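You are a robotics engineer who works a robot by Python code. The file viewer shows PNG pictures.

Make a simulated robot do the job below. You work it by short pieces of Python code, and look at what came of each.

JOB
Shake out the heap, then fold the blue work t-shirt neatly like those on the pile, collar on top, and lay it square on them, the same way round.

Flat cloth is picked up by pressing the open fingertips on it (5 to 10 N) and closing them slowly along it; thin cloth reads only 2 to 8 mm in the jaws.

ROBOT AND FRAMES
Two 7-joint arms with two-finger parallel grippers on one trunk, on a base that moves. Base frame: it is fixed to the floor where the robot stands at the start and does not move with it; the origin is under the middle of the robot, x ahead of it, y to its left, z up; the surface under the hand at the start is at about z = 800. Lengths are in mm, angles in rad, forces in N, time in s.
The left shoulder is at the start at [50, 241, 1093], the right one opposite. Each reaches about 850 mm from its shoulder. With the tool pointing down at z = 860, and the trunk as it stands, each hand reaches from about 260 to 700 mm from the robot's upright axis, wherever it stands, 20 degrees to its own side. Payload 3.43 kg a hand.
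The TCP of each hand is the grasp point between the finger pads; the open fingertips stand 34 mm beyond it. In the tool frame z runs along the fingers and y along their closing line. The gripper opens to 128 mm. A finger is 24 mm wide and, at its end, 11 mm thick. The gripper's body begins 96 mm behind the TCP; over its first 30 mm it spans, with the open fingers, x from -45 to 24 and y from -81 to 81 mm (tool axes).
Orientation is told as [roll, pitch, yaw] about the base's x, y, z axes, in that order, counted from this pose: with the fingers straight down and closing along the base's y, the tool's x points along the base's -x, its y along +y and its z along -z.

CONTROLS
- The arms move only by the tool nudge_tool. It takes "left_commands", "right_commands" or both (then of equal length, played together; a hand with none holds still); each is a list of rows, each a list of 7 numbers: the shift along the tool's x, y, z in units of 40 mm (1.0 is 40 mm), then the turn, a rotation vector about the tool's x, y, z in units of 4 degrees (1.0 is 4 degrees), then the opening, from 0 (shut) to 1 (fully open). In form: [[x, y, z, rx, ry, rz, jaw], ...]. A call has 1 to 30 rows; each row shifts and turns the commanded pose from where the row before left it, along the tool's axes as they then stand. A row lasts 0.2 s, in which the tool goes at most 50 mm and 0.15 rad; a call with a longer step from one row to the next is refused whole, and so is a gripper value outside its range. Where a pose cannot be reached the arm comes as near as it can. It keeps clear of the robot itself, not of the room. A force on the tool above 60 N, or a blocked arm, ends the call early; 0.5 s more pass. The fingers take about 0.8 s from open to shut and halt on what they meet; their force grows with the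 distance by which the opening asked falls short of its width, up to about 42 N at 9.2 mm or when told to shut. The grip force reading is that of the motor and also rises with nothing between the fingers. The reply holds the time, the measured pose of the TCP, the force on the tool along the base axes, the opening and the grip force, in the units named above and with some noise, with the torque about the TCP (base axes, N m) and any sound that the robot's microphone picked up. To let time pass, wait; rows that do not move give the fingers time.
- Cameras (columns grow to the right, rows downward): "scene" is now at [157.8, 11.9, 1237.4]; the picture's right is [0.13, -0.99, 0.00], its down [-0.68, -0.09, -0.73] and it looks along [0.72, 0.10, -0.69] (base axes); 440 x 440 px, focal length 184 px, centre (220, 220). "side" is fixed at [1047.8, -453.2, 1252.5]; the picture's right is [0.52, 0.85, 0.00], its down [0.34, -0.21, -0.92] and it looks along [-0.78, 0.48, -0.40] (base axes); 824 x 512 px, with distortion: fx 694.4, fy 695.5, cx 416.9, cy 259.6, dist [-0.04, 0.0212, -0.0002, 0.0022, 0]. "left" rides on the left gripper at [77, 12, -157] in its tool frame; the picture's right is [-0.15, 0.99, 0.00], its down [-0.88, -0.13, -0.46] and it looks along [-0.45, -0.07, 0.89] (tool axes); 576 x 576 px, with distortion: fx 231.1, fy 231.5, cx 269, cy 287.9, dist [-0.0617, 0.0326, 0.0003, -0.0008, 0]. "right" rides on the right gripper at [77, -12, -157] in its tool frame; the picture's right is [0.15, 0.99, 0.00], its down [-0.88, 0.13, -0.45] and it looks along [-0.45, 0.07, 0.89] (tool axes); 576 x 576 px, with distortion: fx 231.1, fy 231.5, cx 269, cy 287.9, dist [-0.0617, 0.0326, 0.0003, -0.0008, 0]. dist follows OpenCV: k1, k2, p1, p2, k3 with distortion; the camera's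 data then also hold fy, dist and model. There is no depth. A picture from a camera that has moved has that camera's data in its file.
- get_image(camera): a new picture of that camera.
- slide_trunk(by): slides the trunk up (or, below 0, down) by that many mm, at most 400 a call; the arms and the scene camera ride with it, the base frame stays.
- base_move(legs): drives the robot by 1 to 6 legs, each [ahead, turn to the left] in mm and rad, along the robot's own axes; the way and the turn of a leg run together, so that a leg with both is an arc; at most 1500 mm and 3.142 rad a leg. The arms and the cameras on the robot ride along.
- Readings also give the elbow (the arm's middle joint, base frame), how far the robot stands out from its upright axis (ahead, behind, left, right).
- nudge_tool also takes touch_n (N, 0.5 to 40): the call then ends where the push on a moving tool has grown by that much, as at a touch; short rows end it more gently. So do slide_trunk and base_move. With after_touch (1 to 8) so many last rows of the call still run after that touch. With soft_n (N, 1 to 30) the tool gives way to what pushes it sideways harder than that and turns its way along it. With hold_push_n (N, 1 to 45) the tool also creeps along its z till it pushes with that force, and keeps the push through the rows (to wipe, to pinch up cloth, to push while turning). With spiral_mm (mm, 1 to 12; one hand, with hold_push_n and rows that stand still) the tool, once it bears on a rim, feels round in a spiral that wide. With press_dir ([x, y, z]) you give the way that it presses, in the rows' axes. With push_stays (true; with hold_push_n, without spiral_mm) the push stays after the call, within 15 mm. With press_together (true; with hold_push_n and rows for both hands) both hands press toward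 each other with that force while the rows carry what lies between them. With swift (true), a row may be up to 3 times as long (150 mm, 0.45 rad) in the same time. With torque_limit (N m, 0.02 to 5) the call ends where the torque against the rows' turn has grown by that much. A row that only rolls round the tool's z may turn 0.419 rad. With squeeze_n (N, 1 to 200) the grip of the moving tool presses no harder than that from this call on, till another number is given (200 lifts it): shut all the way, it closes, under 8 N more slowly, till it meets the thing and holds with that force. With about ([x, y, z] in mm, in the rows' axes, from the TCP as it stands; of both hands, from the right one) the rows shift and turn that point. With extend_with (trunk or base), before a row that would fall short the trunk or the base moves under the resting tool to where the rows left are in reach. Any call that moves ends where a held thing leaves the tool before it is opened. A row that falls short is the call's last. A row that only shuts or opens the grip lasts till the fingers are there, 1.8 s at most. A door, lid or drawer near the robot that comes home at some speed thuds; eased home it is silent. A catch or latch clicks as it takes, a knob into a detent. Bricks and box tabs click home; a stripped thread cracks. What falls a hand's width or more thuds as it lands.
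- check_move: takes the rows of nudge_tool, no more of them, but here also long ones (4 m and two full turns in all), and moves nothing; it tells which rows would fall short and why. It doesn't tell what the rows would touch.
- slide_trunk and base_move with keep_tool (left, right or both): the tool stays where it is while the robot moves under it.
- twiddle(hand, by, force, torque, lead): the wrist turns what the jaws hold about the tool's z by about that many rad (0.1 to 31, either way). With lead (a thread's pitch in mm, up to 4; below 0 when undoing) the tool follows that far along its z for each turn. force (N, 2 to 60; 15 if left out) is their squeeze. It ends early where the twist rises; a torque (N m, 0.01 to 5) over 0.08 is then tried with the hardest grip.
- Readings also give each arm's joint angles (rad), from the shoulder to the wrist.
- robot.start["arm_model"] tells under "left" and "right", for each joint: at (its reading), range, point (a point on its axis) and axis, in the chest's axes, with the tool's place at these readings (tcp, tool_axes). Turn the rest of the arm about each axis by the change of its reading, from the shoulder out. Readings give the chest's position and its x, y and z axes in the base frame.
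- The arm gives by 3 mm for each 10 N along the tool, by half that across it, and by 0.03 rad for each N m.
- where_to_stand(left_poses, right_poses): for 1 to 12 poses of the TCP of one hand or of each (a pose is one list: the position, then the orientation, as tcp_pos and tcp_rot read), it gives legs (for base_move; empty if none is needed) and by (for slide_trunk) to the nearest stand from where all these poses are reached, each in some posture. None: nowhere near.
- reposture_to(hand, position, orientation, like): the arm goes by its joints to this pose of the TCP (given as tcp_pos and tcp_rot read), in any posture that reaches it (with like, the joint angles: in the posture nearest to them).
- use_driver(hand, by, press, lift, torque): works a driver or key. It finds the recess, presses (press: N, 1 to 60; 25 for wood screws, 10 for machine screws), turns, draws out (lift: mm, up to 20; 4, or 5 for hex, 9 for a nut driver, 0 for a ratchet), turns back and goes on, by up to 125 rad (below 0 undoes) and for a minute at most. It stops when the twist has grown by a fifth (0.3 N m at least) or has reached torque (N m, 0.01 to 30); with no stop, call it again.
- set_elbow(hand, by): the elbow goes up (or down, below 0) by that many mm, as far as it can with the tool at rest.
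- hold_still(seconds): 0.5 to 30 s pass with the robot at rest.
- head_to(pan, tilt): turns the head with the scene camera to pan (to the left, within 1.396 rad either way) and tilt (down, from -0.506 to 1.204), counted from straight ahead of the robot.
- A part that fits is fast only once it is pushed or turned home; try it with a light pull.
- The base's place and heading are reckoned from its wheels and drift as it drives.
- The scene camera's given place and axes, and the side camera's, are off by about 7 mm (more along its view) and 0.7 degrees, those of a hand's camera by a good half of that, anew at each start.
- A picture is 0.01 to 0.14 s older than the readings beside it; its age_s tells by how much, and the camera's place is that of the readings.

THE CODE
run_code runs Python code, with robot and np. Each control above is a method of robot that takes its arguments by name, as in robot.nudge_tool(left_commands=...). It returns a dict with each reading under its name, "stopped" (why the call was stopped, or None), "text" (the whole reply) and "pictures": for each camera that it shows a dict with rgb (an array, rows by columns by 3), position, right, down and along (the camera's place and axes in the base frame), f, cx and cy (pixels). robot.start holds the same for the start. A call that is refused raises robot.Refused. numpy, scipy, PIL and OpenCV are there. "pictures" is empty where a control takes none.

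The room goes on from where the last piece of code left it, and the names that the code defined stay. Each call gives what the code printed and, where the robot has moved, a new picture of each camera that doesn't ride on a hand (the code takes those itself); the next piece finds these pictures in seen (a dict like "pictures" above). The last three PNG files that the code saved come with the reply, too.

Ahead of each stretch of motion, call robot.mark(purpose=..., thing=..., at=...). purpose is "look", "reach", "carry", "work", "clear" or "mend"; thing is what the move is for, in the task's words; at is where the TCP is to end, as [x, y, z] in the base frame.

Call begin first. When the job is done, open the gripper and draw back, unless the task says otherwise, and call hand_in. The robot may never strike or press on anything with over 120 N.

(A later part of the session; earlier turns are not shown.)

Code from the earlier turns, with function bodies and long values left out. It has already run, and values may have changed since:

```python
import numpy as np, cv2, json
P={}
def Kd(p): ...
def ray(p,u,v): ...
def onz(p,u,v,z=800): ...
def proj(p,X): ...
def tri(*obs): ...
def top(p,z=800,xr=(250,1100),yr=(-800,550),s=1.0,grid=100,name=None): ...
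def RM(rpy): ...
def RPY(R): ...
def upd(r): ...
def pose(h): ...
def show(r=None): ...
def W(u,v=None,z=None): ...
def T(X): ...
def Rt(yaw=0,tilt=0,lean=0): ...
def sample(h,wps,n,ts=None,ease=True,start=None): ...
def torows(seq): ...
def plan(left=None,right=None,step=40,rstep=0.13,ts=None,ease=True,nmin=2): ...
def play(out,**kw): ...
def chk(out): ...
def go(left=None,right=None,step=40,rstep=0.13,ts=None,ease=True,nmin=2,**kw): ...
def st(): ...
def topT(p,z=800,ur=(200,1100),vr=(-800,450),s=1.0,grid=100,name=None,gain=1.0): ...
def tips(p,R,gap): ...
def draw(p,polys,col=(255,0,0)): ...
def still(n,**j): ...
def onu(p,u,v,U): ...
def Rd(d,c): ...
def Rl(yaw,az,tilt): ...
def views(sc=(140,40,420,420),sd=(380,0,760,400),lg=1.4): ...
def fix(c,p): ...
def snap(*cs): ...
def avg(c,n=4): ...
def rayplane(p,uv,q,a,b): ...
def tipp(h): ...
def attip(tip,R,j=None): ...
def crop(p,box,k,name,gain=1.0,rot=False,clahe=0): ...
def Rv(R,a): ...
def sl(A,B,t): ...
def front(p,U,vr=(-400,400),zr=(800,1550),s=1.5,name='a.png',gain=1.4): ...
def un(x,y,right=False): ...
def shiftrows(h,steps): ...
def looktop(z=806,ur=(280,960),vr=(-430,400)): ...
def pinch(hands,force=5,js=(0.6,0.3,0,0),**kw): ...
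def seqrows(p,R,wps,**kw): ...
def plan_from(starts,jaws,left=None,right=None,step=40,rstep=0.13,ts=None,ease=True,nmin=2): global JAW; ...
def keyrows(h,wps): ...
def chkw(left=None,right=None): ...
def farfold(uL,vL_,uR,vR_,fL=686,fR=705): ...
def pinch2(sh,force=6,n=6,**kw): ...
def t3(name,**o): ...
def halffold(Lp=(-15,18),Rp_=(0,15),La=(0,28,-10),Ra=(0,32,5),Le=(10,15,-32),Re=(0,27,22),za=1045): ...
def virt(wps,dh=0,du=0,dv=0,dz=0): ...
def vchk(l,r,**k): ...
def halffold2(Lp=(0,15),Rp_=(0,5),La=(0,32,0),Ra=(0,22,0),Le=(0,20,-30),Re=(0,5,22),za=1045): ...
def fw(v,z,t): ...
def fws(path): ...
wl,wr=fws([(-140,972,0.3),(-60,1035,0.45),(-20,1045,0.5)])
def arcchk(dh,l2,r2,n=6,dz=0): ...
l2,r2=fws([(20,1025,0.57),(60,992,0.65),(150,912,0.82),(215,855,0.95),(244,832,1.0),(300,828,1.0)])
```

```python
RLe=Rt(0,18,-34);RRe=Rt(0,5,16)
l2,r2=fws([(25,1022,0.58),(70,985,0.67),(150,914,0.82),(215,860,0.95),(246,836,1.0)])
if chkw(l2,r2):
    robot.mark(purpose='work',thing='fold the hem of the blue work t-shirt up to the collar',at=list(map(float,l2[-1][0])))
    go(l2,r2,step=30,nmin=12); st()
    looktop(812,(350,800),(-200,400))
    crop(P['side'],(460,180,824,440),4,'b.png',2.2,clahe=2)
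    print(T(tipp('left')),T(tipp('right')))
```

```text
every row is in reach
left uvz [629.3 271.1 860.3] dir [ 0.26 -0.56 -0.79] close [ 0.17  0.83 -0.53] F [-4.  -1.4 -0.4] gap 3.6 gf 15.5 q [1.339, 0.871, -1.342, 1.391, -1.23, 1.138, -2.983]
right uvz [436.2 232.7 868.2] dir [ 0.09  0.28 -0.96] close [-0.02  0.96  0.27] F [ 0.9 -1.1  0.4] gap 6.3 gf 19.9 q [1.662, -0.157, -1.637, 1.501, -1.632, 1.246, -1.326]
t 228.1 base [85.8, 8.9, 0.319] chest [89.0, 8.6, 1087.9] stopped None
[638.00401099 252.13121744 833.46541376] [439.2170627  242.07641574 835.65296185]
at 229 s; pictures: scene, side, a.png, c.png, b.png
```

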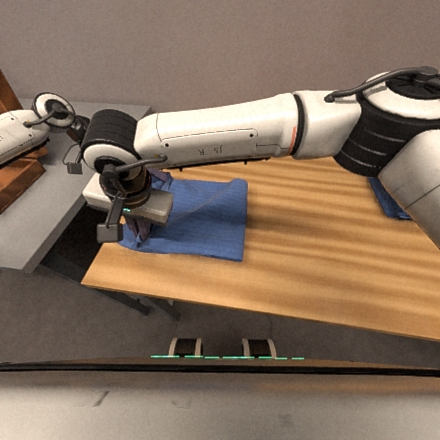

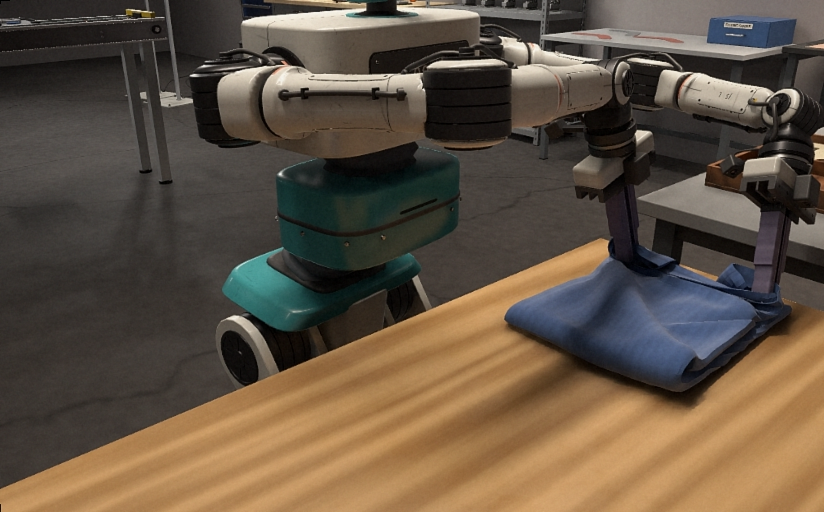

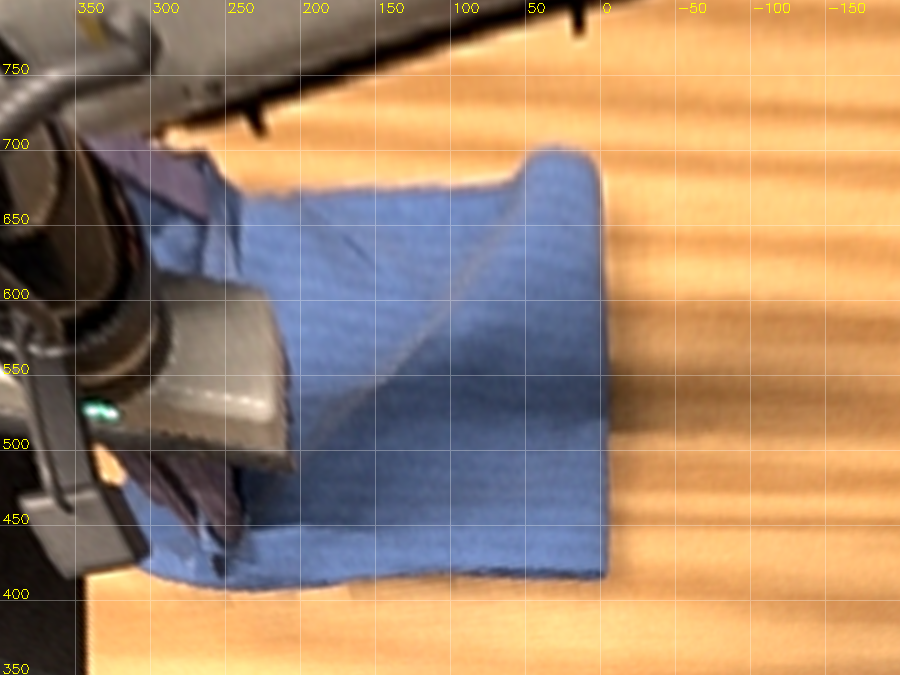

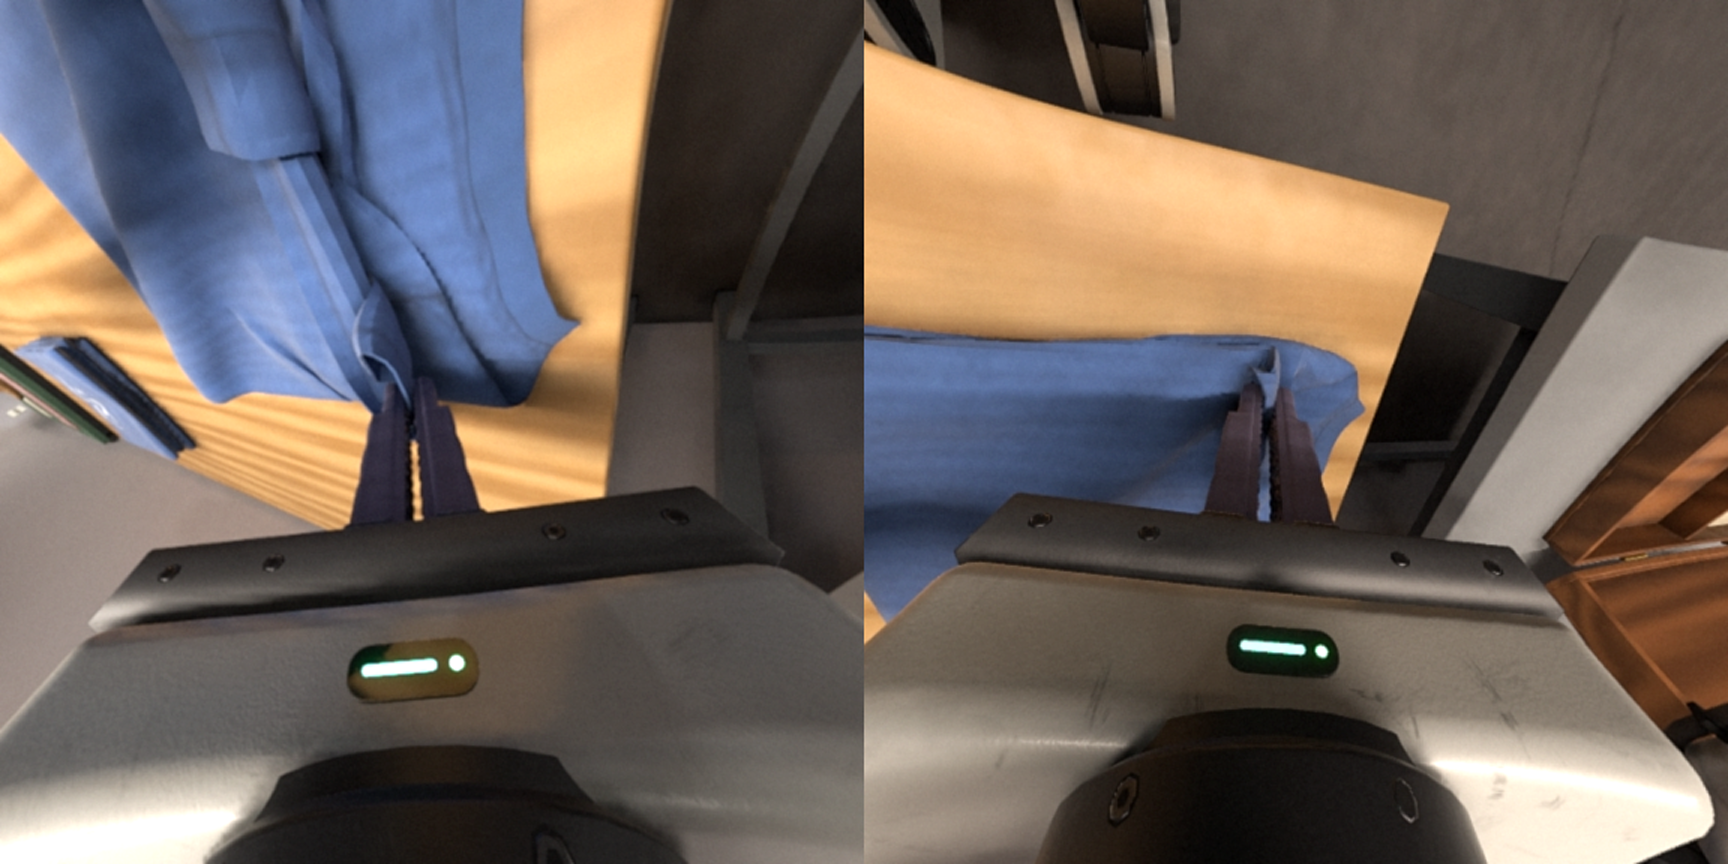

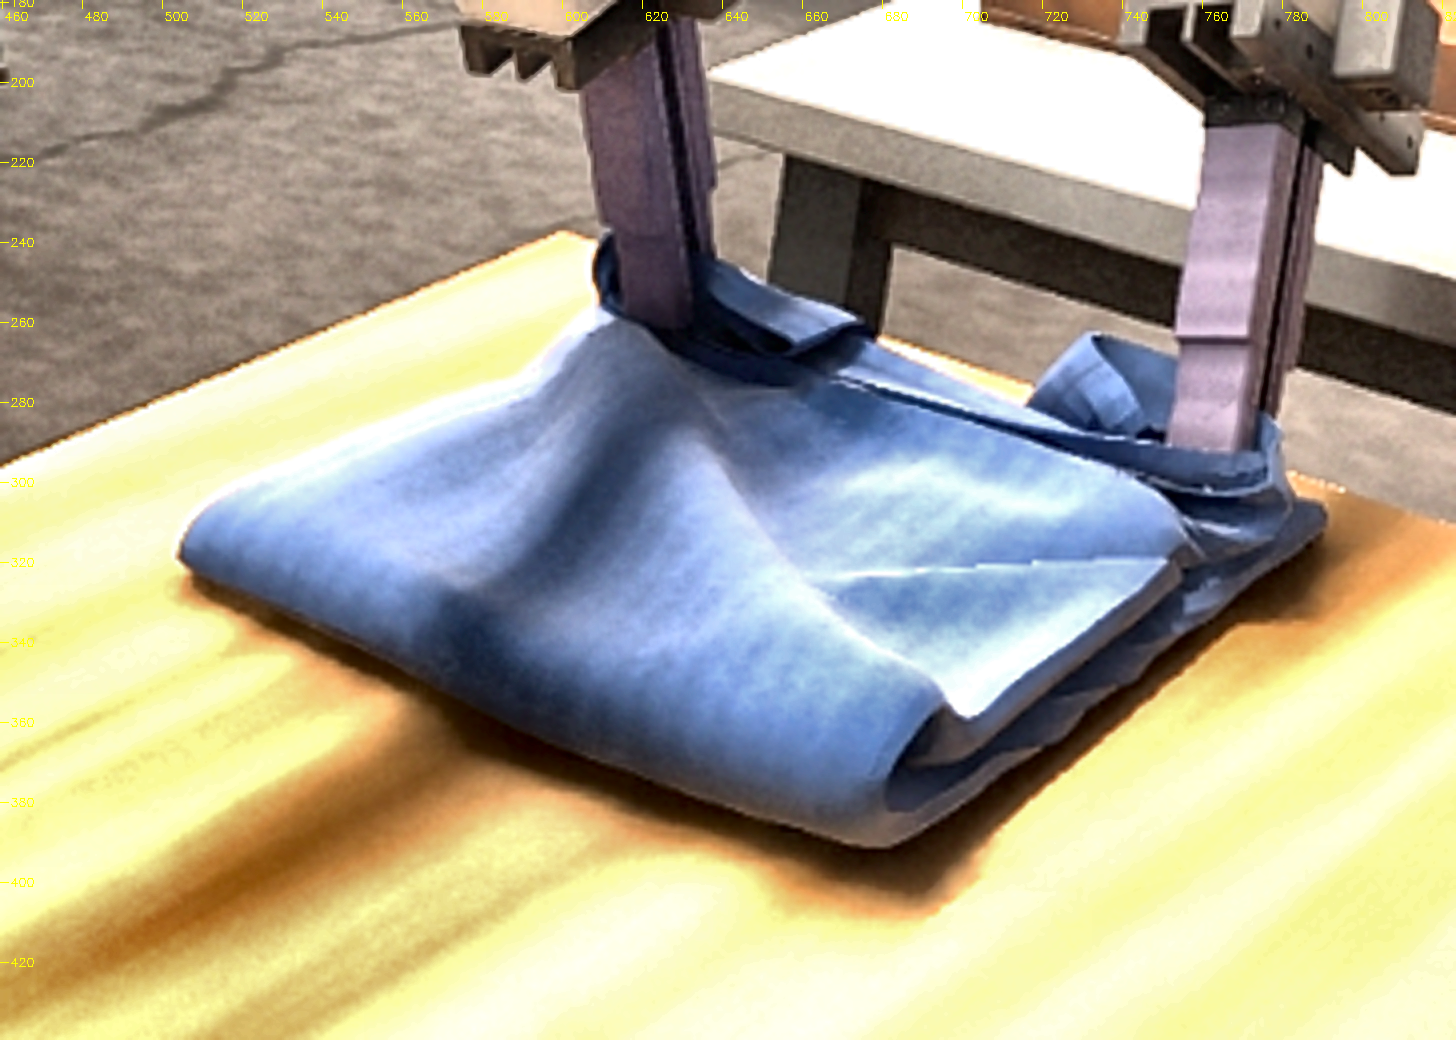

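```python
wl=[attip(W(637,258,830),Rt(4,18,-30),0.17),attip(W(632,290,826),Rt(10,18,-24),0.17),attip(W(630,322,828),Rt(14,18,-22),0.17),attip(W(625,340,872),Rt(16,18,-22),0.17)]
wr=[attip(W(440,252,833),Rt(0,5,16),0.17),attip(W(443,288,830),Rt(0,4,17),0.17),attip(W(446,315,832),Rt(0,3,18),0.17),attip(W(452,312,876),Rt(0,3,18),0.17)]
if chkw(wl,wr):
    robot.mark(purpose='clear',thing='hem of the blue work t-shirt',at=list(map(float,wl[-1][0])))
    play({h:[[0,0,0,0,0,0,0.12]]*2 for h in('left','right')})
    go(wl,wr,step=18,nmin=10); st()
    looktop(815,(350,800),(-100,400))
    crop(P['side'],(460,180,824,440),4,'b.png',2.2,clahe=2)
```

```text
right hand would fall short: row 3, 4 (row 3: the arm would meet the robot's body; short by 20.0 mm and 0.017 rad; no clear posture reaches the last pose from here; it does with the tool turned by [0.14, 0.209, 0.07] rad about the base axes; with extend_with the robot looks for a place from which the rows are in reach)
at 229 s; pictures: scene, side
```

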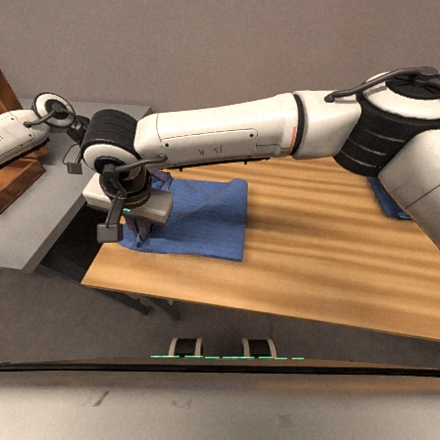

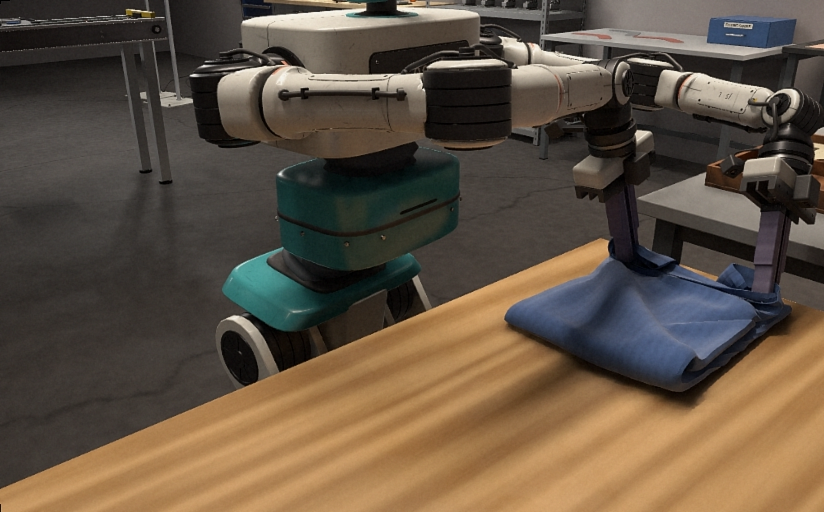

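```python
wr=[attip(W(440,252,833),Rt(0,5,17),0.17),attip(W(443,288,832),Rt(0,3,23),0.17),attip(W(446,315,834),Rt(0,1,28),0.17),attip(W(452,312,876),Rt(0,1,28),0.17)]
if chkw(wl,wr):
    robot.mark(purpose='clear',thing='hem of the blue work t-shirt',at=list(map(float,wl[-1][0])))
    play({h:[[0,0,0,0,0,0,0.12]]*2 for h in('left','right')})
    go(wl,wr,step=18,nmin=10); st()
    looktop(815,(350,800),(-100,400))
    crop(P['side'],(460,180,824,440),4,'b.png',2.2,clahe=2)
```

```text
every row is in reach
left uvz [612.6 350.2 901.9] dir [ 0.38 -0.28 -0.88] close [-0.14  0.92 -0.36] F [-2.4 -2.2 -0.8] gap 21.8 gf 0.0 q [1.517, 1.04, -1.426, 1.597, -1.48, 1.187, -2.534]
right uvz [451.  296.2 905.9] dir [ 0.01  0.47 -0.88] close [-0.01  0.88  0.47] F [-0.9 -1.2 -1.6] gap 21.4 gf 0.0 q [1.616, -0.206, -1.531, 1.316, -1.597, 1.129, -1.468]
t 232.5 base [85.8, 8.9, 0.321] chest [88.9, 8.7, 1086.7] stopped None
at 233 s; pictures: scene, side, a.png, c.png, b.png
```

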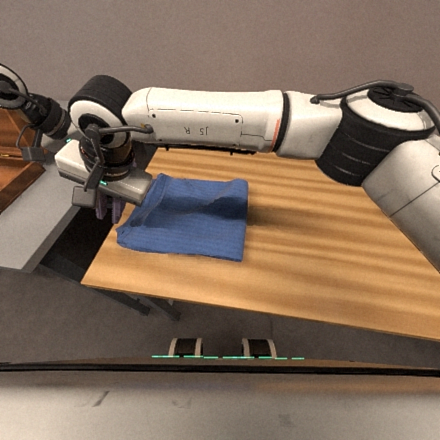

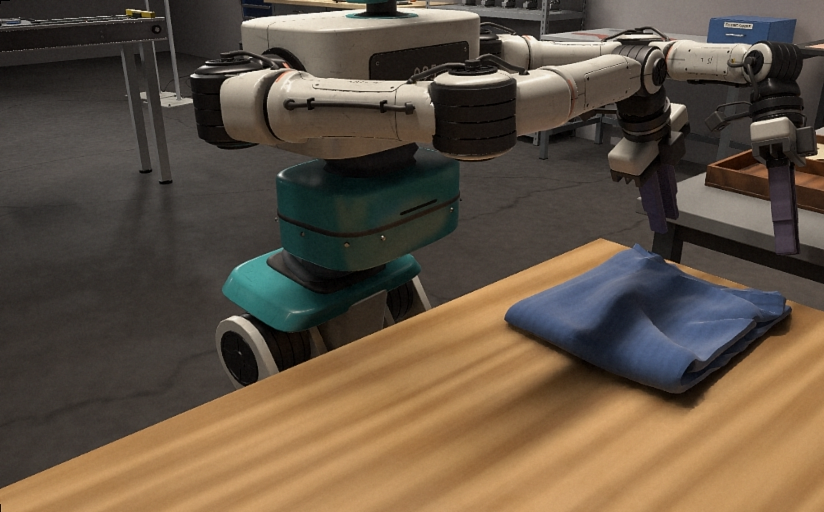

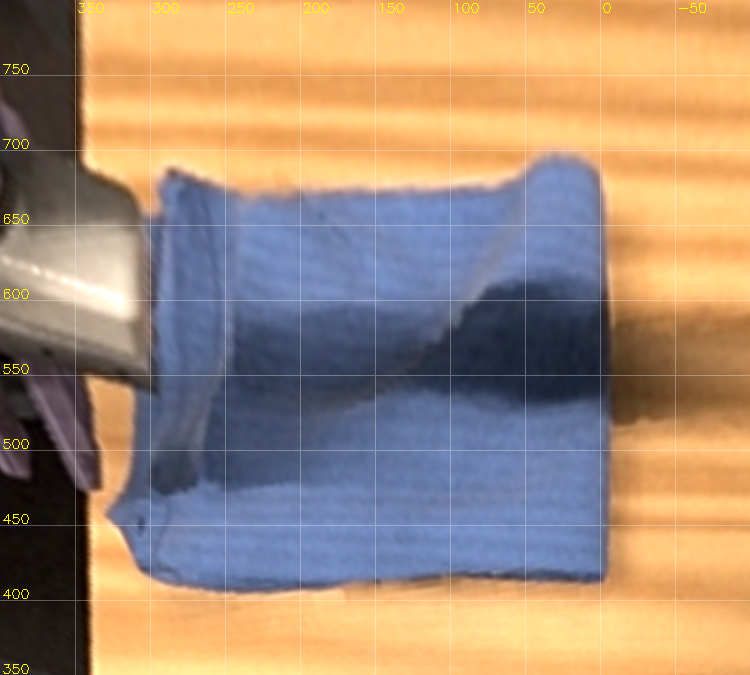

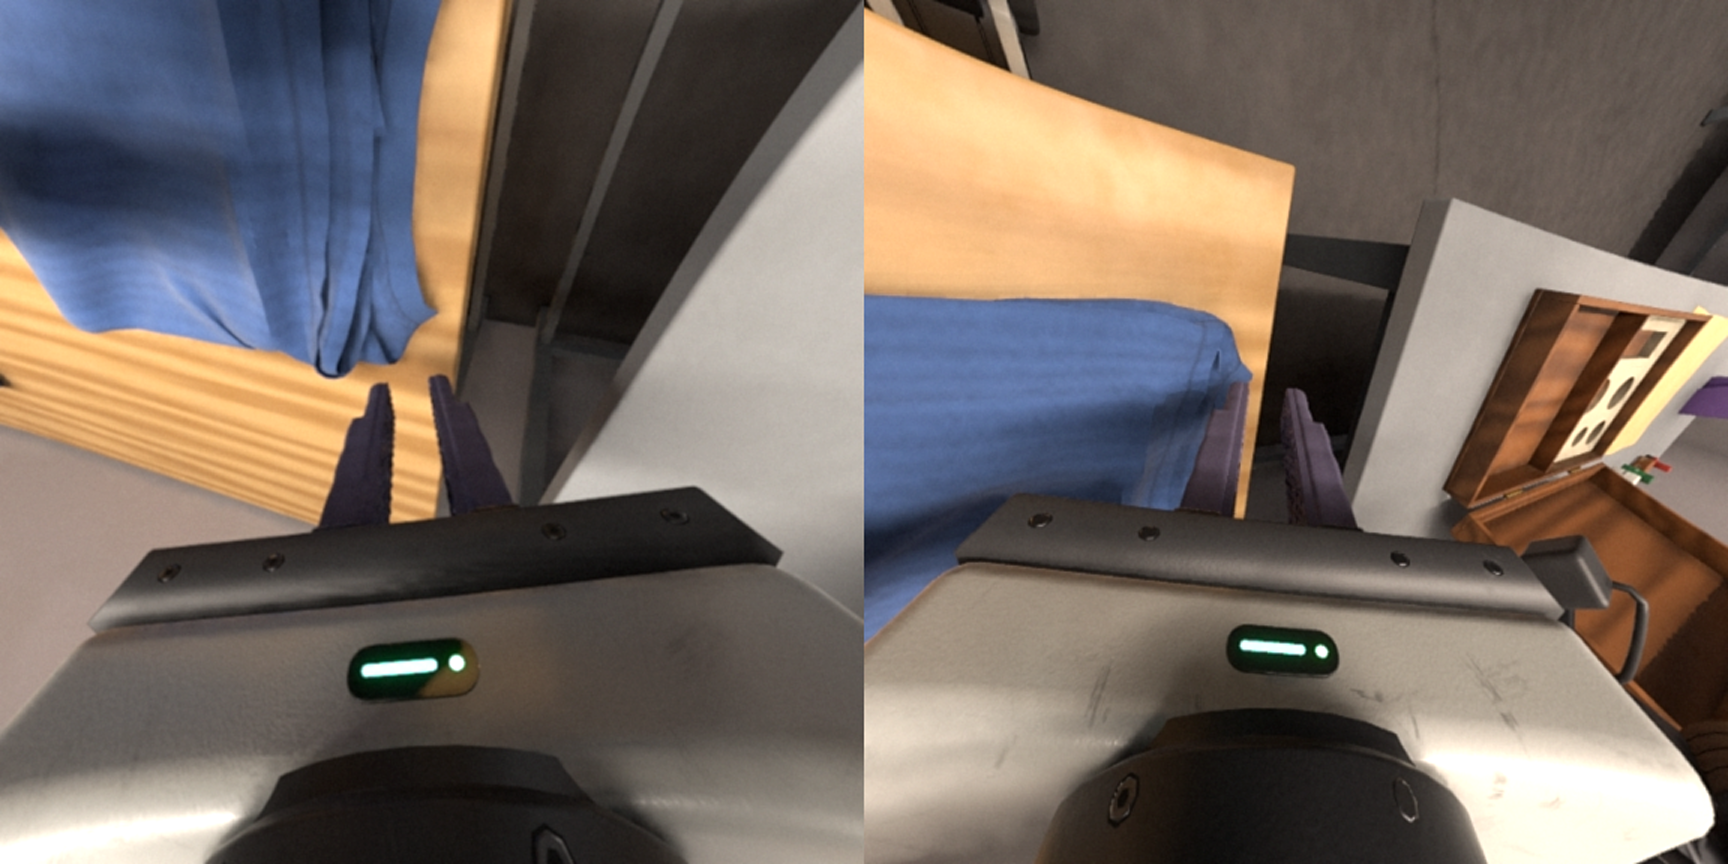

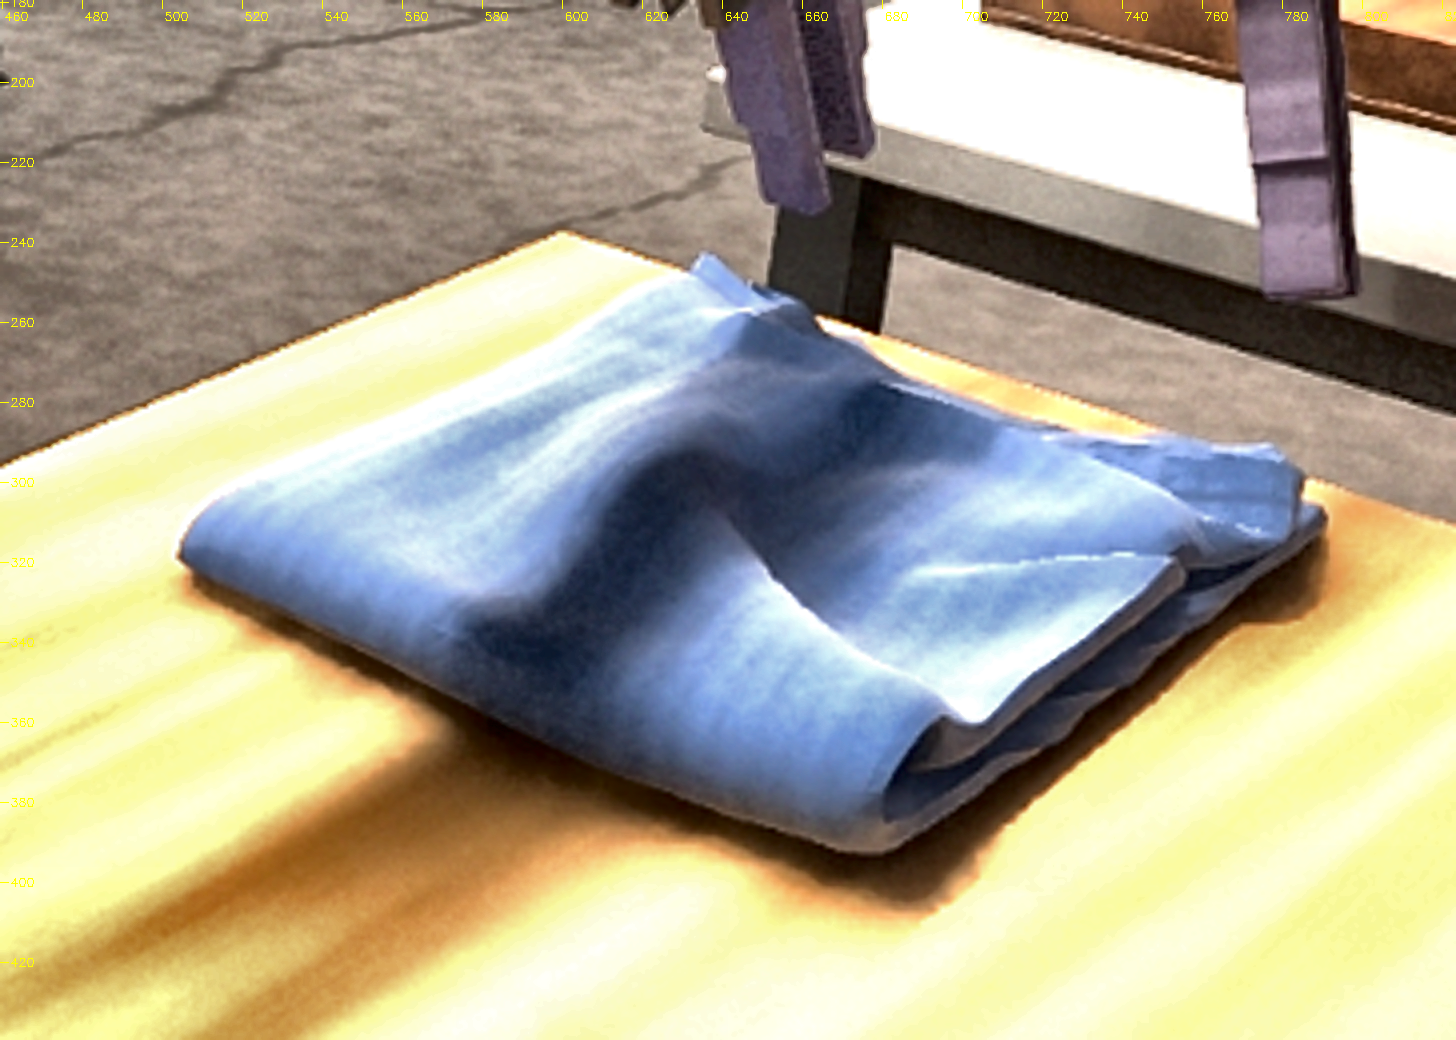

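```python
for c in ['left','right','side']: avg(c,6)
crop(P['left'],(120,60,330,280),5,'a.png',1.4,clahe=3)
topT(P['left'],z=818,ur=(460,720),vr=(0,360),s=3.5,grid=20,name='b.png',gain=1.5)
crop(P['side'],(680,270,810,370),10,'c.png',2.2,clahe=2)
t3('farhemcorner',side=(784,297),left=(222,251))
t3('farhemcorner',side=(777,291),left=(222,251))
t3('farshoulder',side=(790,308),left=(262,243))
t3('loop',side=(693,356),left=(52,219))
for uv in [(505,320),(678,392),(682,384)]: print(T(onz(P['side'],*uv,806)).round())
for U in (510,530,550): print(onu(P['side'],630,291,U).round())
```

```text
farhemcorner [657.9 267.3 836.8] [0.5 0.5]
farhemcorner [649.  270.5 842.2] [2.3 2.3]
farshoulder [657.5 305.4 807.4] [1. 1.]
loop [658.9  19.2 849.8] [3.4 3.4]
[419. -12. 806.]
[658.   9. 806.]
[653.  27. 806.]
[510. 134. 835.]
[530. 100. 853.]
[550.  65. 872.]
at 233 s; pictures: a.png, b.png, c.png
```

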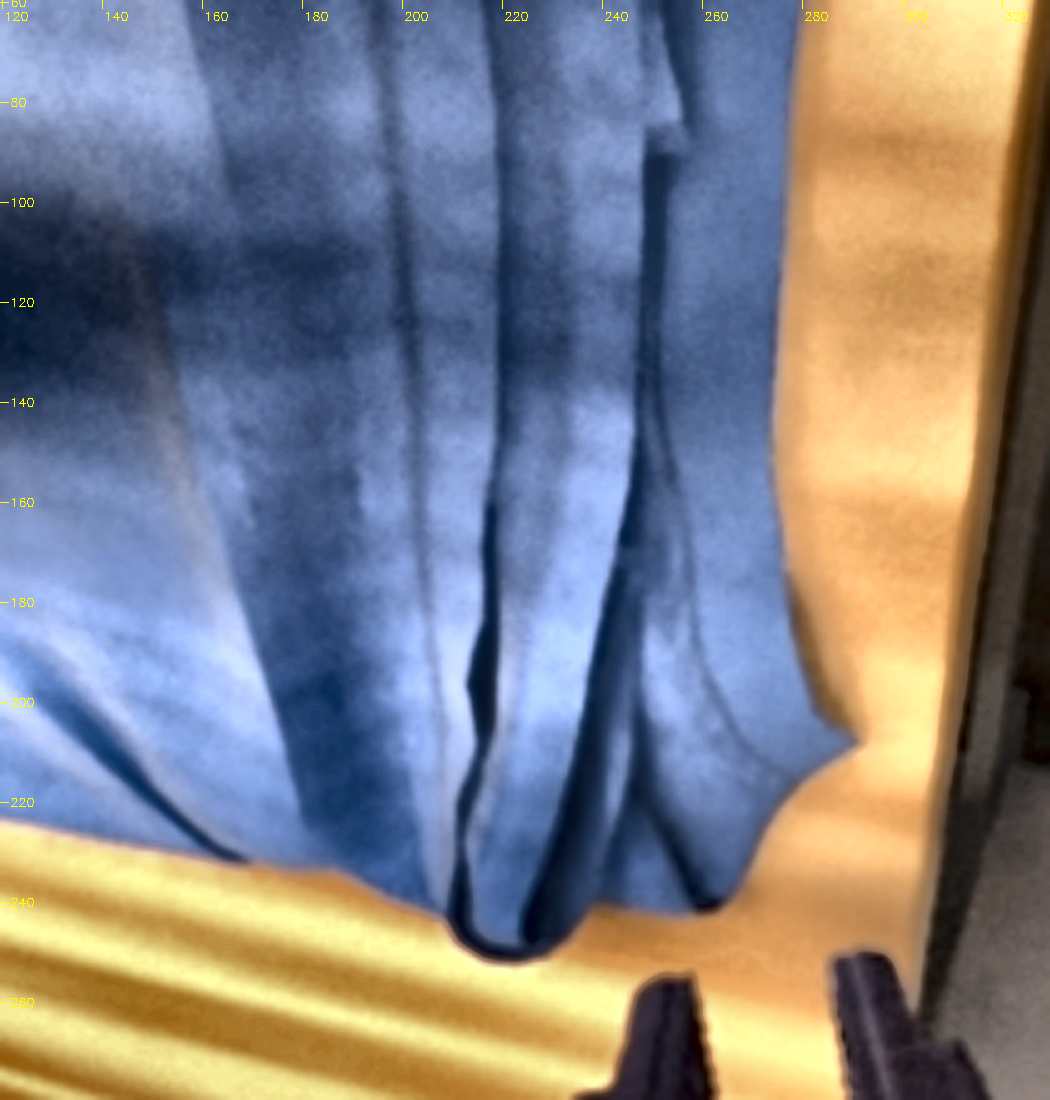

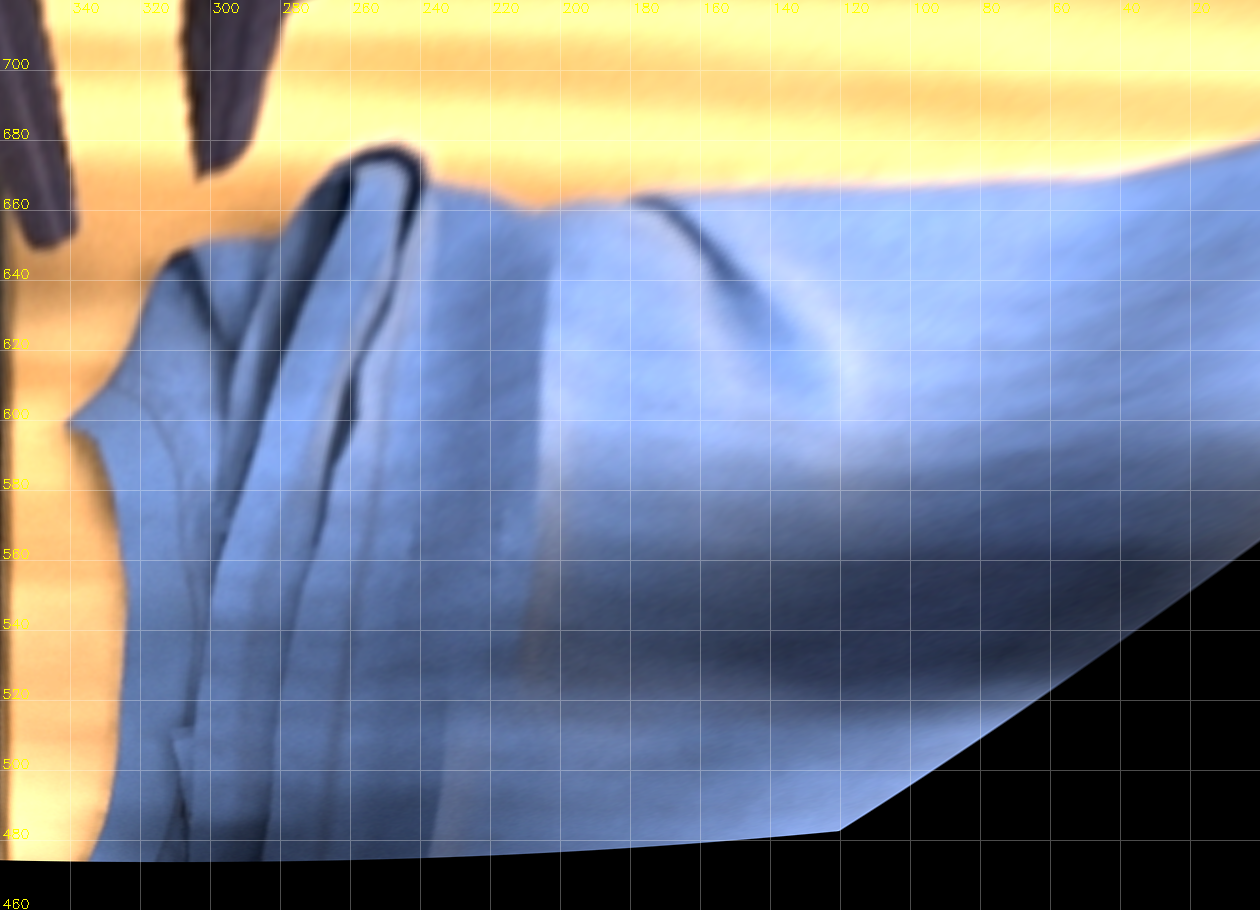

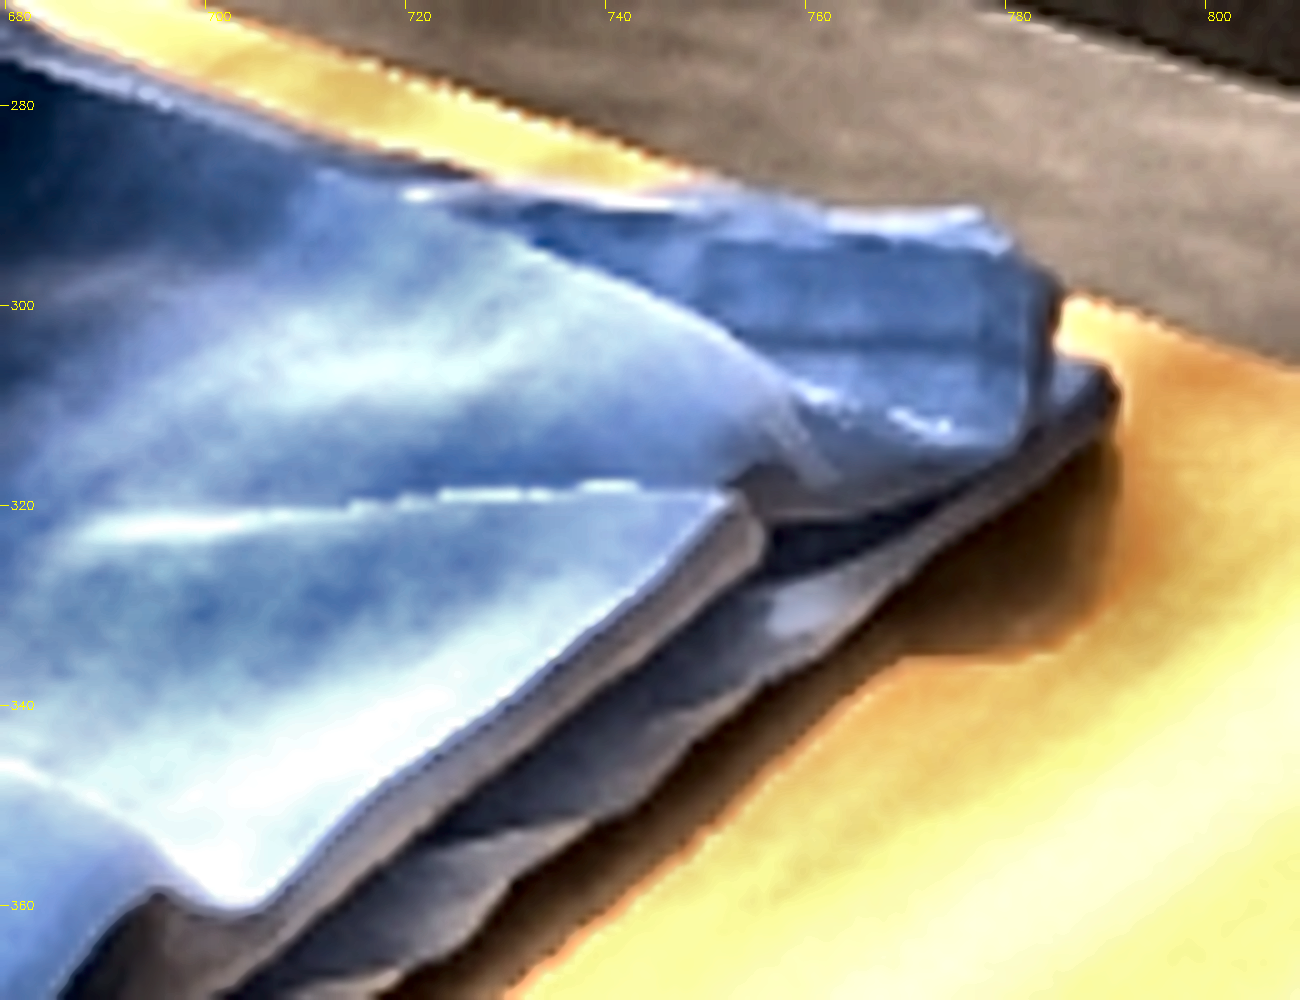

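```python
J2=0.5
def pick2(Lp=(0,8,-11),Rp_=(0,16,-11)):
    A=Rt(*Lp);B=Rt(*Rp_)
    l=[attip(W(560,400,900),Rt(0,12,-20),J2),attip(W(432,380,900),A,J2),attip(W(432,300,870),A,J2),attip(W(432,292,812),A,J2),attip(W(432,266,810),A,0)]
    r=[attip(W(520,150,900),Rt(0,12,15),J2),attip(W(630,200,900),Rt(0,16,0),J2),attip(W(636,292,870),B,J2),attip(W(636,285,812),B,J2),attip(W(636,260,810),B,0)]
    return l,r
for kw in [dict(),dict(Rp_=(0,22,-11)),dict(Lp=(0,12,-11),Rp_=(8,20,-11))]:
    l,r=pick2(**kw); print(kw)
    for dh in(0.45,0.55,0.65,0.75): vchk(l,r,dh=dh)
```

```text
{}
{'dh': 0.45} left hand would fall short: row 1, 2 (row 1: joint 7 at its end (1 is at the shoulder); short by 46.0 mm and 0.157 rad; no clear posture reaches the last pose from here; it does with the base -100.0 mm ahead and 0.0 to the left; it does with the tool turned by [0.244, -0.454, 0.122] rad about the base axes; with extend_with the robot looks for a place from which the rows are in reach)
{'dh': 0.55} left hand would fall short: row 1, 2 (row 1: joint 7 at its end (1 is at the shoulder); short by 74.0 mm and 0.227 rad; no clear posture reaches the last pose from here; it does with the base -100.0 mm ahead and 0.0 to the left; it does with the tool turned by [0.209, -0.471, 0.122] rad about the base axes; with extend_with the robot looks for a place from which the rows are in reach)
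{'dh': 0.65} left hand would fall short: row 1, 2 (row 1: joint 7 at its end (1 is at the shoulder); short by 103.0 mm and 0.297 rad; the last pose is in reach with the trunk moved by 100.0 mm; with extend_with the robot looks for a place from which the rows are in reach)
{'dh': 0.75} left hand would fall short: row 1, 2 (row 1: joint 7 at its end (1 is at the shoulder); short by 132.0 mm and 0.367 rad; the last pose is in reach with the trunk moved by 50.0 mm; with extend_with the robot looks for a place from which the rows are in reach)
{'Rp_': (0, 22, -11)}
{'dh': 0.45} left hand would fall short: row 1, 2 (row 1: joint 7 at its end (1 is at the shoulder); short by 46.0 mm and 0.157 rad; no clear posture reaches the last pose from here; it does with the base -100.0 mm ahead and 0.0 to the left; it does with the tool turned by [0.244, -0.454, 0.122] rad about the base axes; with extend_with the robot looks for a place from which the rows are in reach)
{'dh': 0.55} left hand would fall short: row 1, 2 (row 1: joint 7 at its end (1 is at the shoulder); short by 74.0 mm and 0.227 rad; no clear posture reaches the last pose from here; it does with the base -100.0 mm ahead and 0.0 to the left; it does with the tool turned by [0.209, -0.471, 0.122] rad about the base axes; with extend_with the robot looks for a place from which the rows are in reach)
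{'dh': 0.65} left hand would fall short: row 1, 2 (row 1: joint 7 at its end (1 is at the shoulder); short by 103.0 mm and 0.297 rad; the last pose is in reach with the trunk moved by 100.0 mm; with extend_with the robot looks for a place from which the rows are in reach)
{'dh': 0.75} left hand would fall short: row 1, 2 (row 1: joint 7 at its end (1 is at the shoulder); short by 132.0 mm and 0.367 rad; the last pose is in reach with the trunk moved by 50.0 mm; with extend_with the robot looks for a place from which the rows are in reach)
{'Lp': (0, 12, -11), 'Rp_': (8, 20, -11)}
{'dh': 0.45} left hand would fall short: row 1, 2 (row 1: joint 7 at its end (1 is at the shoulder); short by 46.0 mm and 0.157 rad; no clear posture reaches the last pose from here; it does with the base -100.0 mm ahead and 0.0 to the left; it does with the tool turned by [0.244, -0.436, 0.14] rad about the base axes; with extend_with the robot looks for a place from which the rows are in reach)
{'dh': 0.55} left hand would fall short: row 1, 2 (row 1: joint 7 at its end (1 is at the shoulder); short by 74.0 mm and 0.227 rad; the last pose is in reach with the trunk moved by 100.0 mm; with extend_with the robot looks for a place from which the rows are in reach)
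{'dh': 0.65} left hand would fall short: row 1, 2 (row 1: joint 7 at its end (1 is at the shoulder); short by 103.0 mm and 0.297 rad; the last pose is in reach with the trunk moved by 100.0 mm; with extend_with the robot looks for a place from which the rows are in reach)
{'dh': 0.75} left hand would fall short: row 1, 2 (row 1: joint 7 at its end (1 is at the shoulder); short by 132.0 mm and 0.367 rad; the last pose is in reach with the trunk moved by 50.0 mm; with extend_with the robot looks for a place from which the rows are in reach)
at 233 s; pictures: scene, side
```

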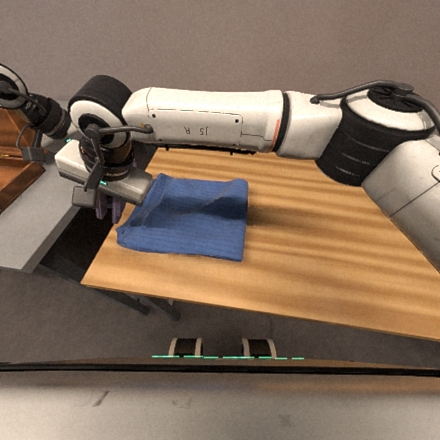

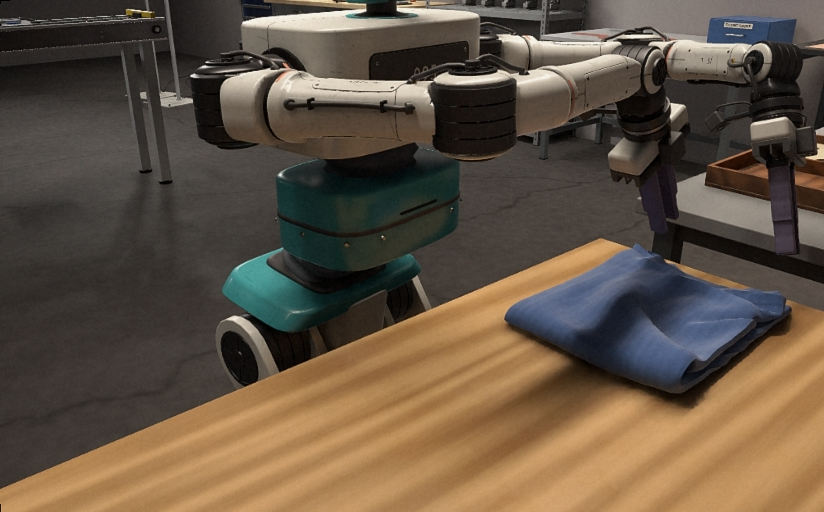

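```python
Rs_=Rt(12,18,-22)
wl=[attip(W(630,250,866),Rs_,0.17),attip(W(632,208,852),Rs_,0.17),attip(W(632,205,830),Rs_,0.17),attip(W(632,255,827),Rs_,0.17),attip(W(632,298,825),Rs_,0.17),attip(W(622,325,875),Rt(16,16,-20),0.25)]
R0r=pose('right')[1]; R1r=Rt(0,12,15)
wr=[attip(W(452+ (500-452)*t,312+(130-312)*t,876+24*min(1,3*t)),sl(R0r,R1r,t),0.17+0.33*t) for t in(0.35,0.55,0.68,0.8,0.92,1)]
if chkw(wl,wr):
    robot.mark(purpose='work',thing='smooth the far hem corner of the blue work t-shirt',at=list(map(float,wl[-2][0])))
    go(wl,wr,step=28,ts=np.array([1.0,1.6,2.0,2.8,3.5,4.3]),nmin=20); st()
    for c in ['left','right','side','scene']: avg(c,4)
    crop(P['left'],(120,60,330,280),5,'a.png',1.4,clahe=3)
    topT(P['left'],z=818,ur=(460,720),vr=(0,360),s=3.5,grid=20,name='b.png',gain=1.5)
    crop(P['side'],(460,180,824,440),4,'c.png',2.2,clahe=2)
```

```text
every row is in reach
left uvz [609.9 333.5 905.6] dir [ 0.34 -0.26 -0.91] close [-0.18  0.93 -0.33] F [-1.1 -1.2  1. ] gap 33.0 gf 0.0 q [1.566, 0.99, -1.461, 1.6, -1.492, 1.244, -2.443]
right uvz [493.9 121.6 932.2] dir [ 0.2   0.26 -0.94] close [-0.06  0.97  0.25] F [ 0.7 -0.4 -0.5] gap 62.7 gf 0.0 q [1.794, 0.201, -1.58, 1.796, -1.602, 1.335, -1.405]
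t 237.1 base [85.8, 8.9, 0.321] chest [89.0, 8.7, 1086.7] stopped None
at 237 s; pictures: scene, side, a.png, b.png, c.png
```

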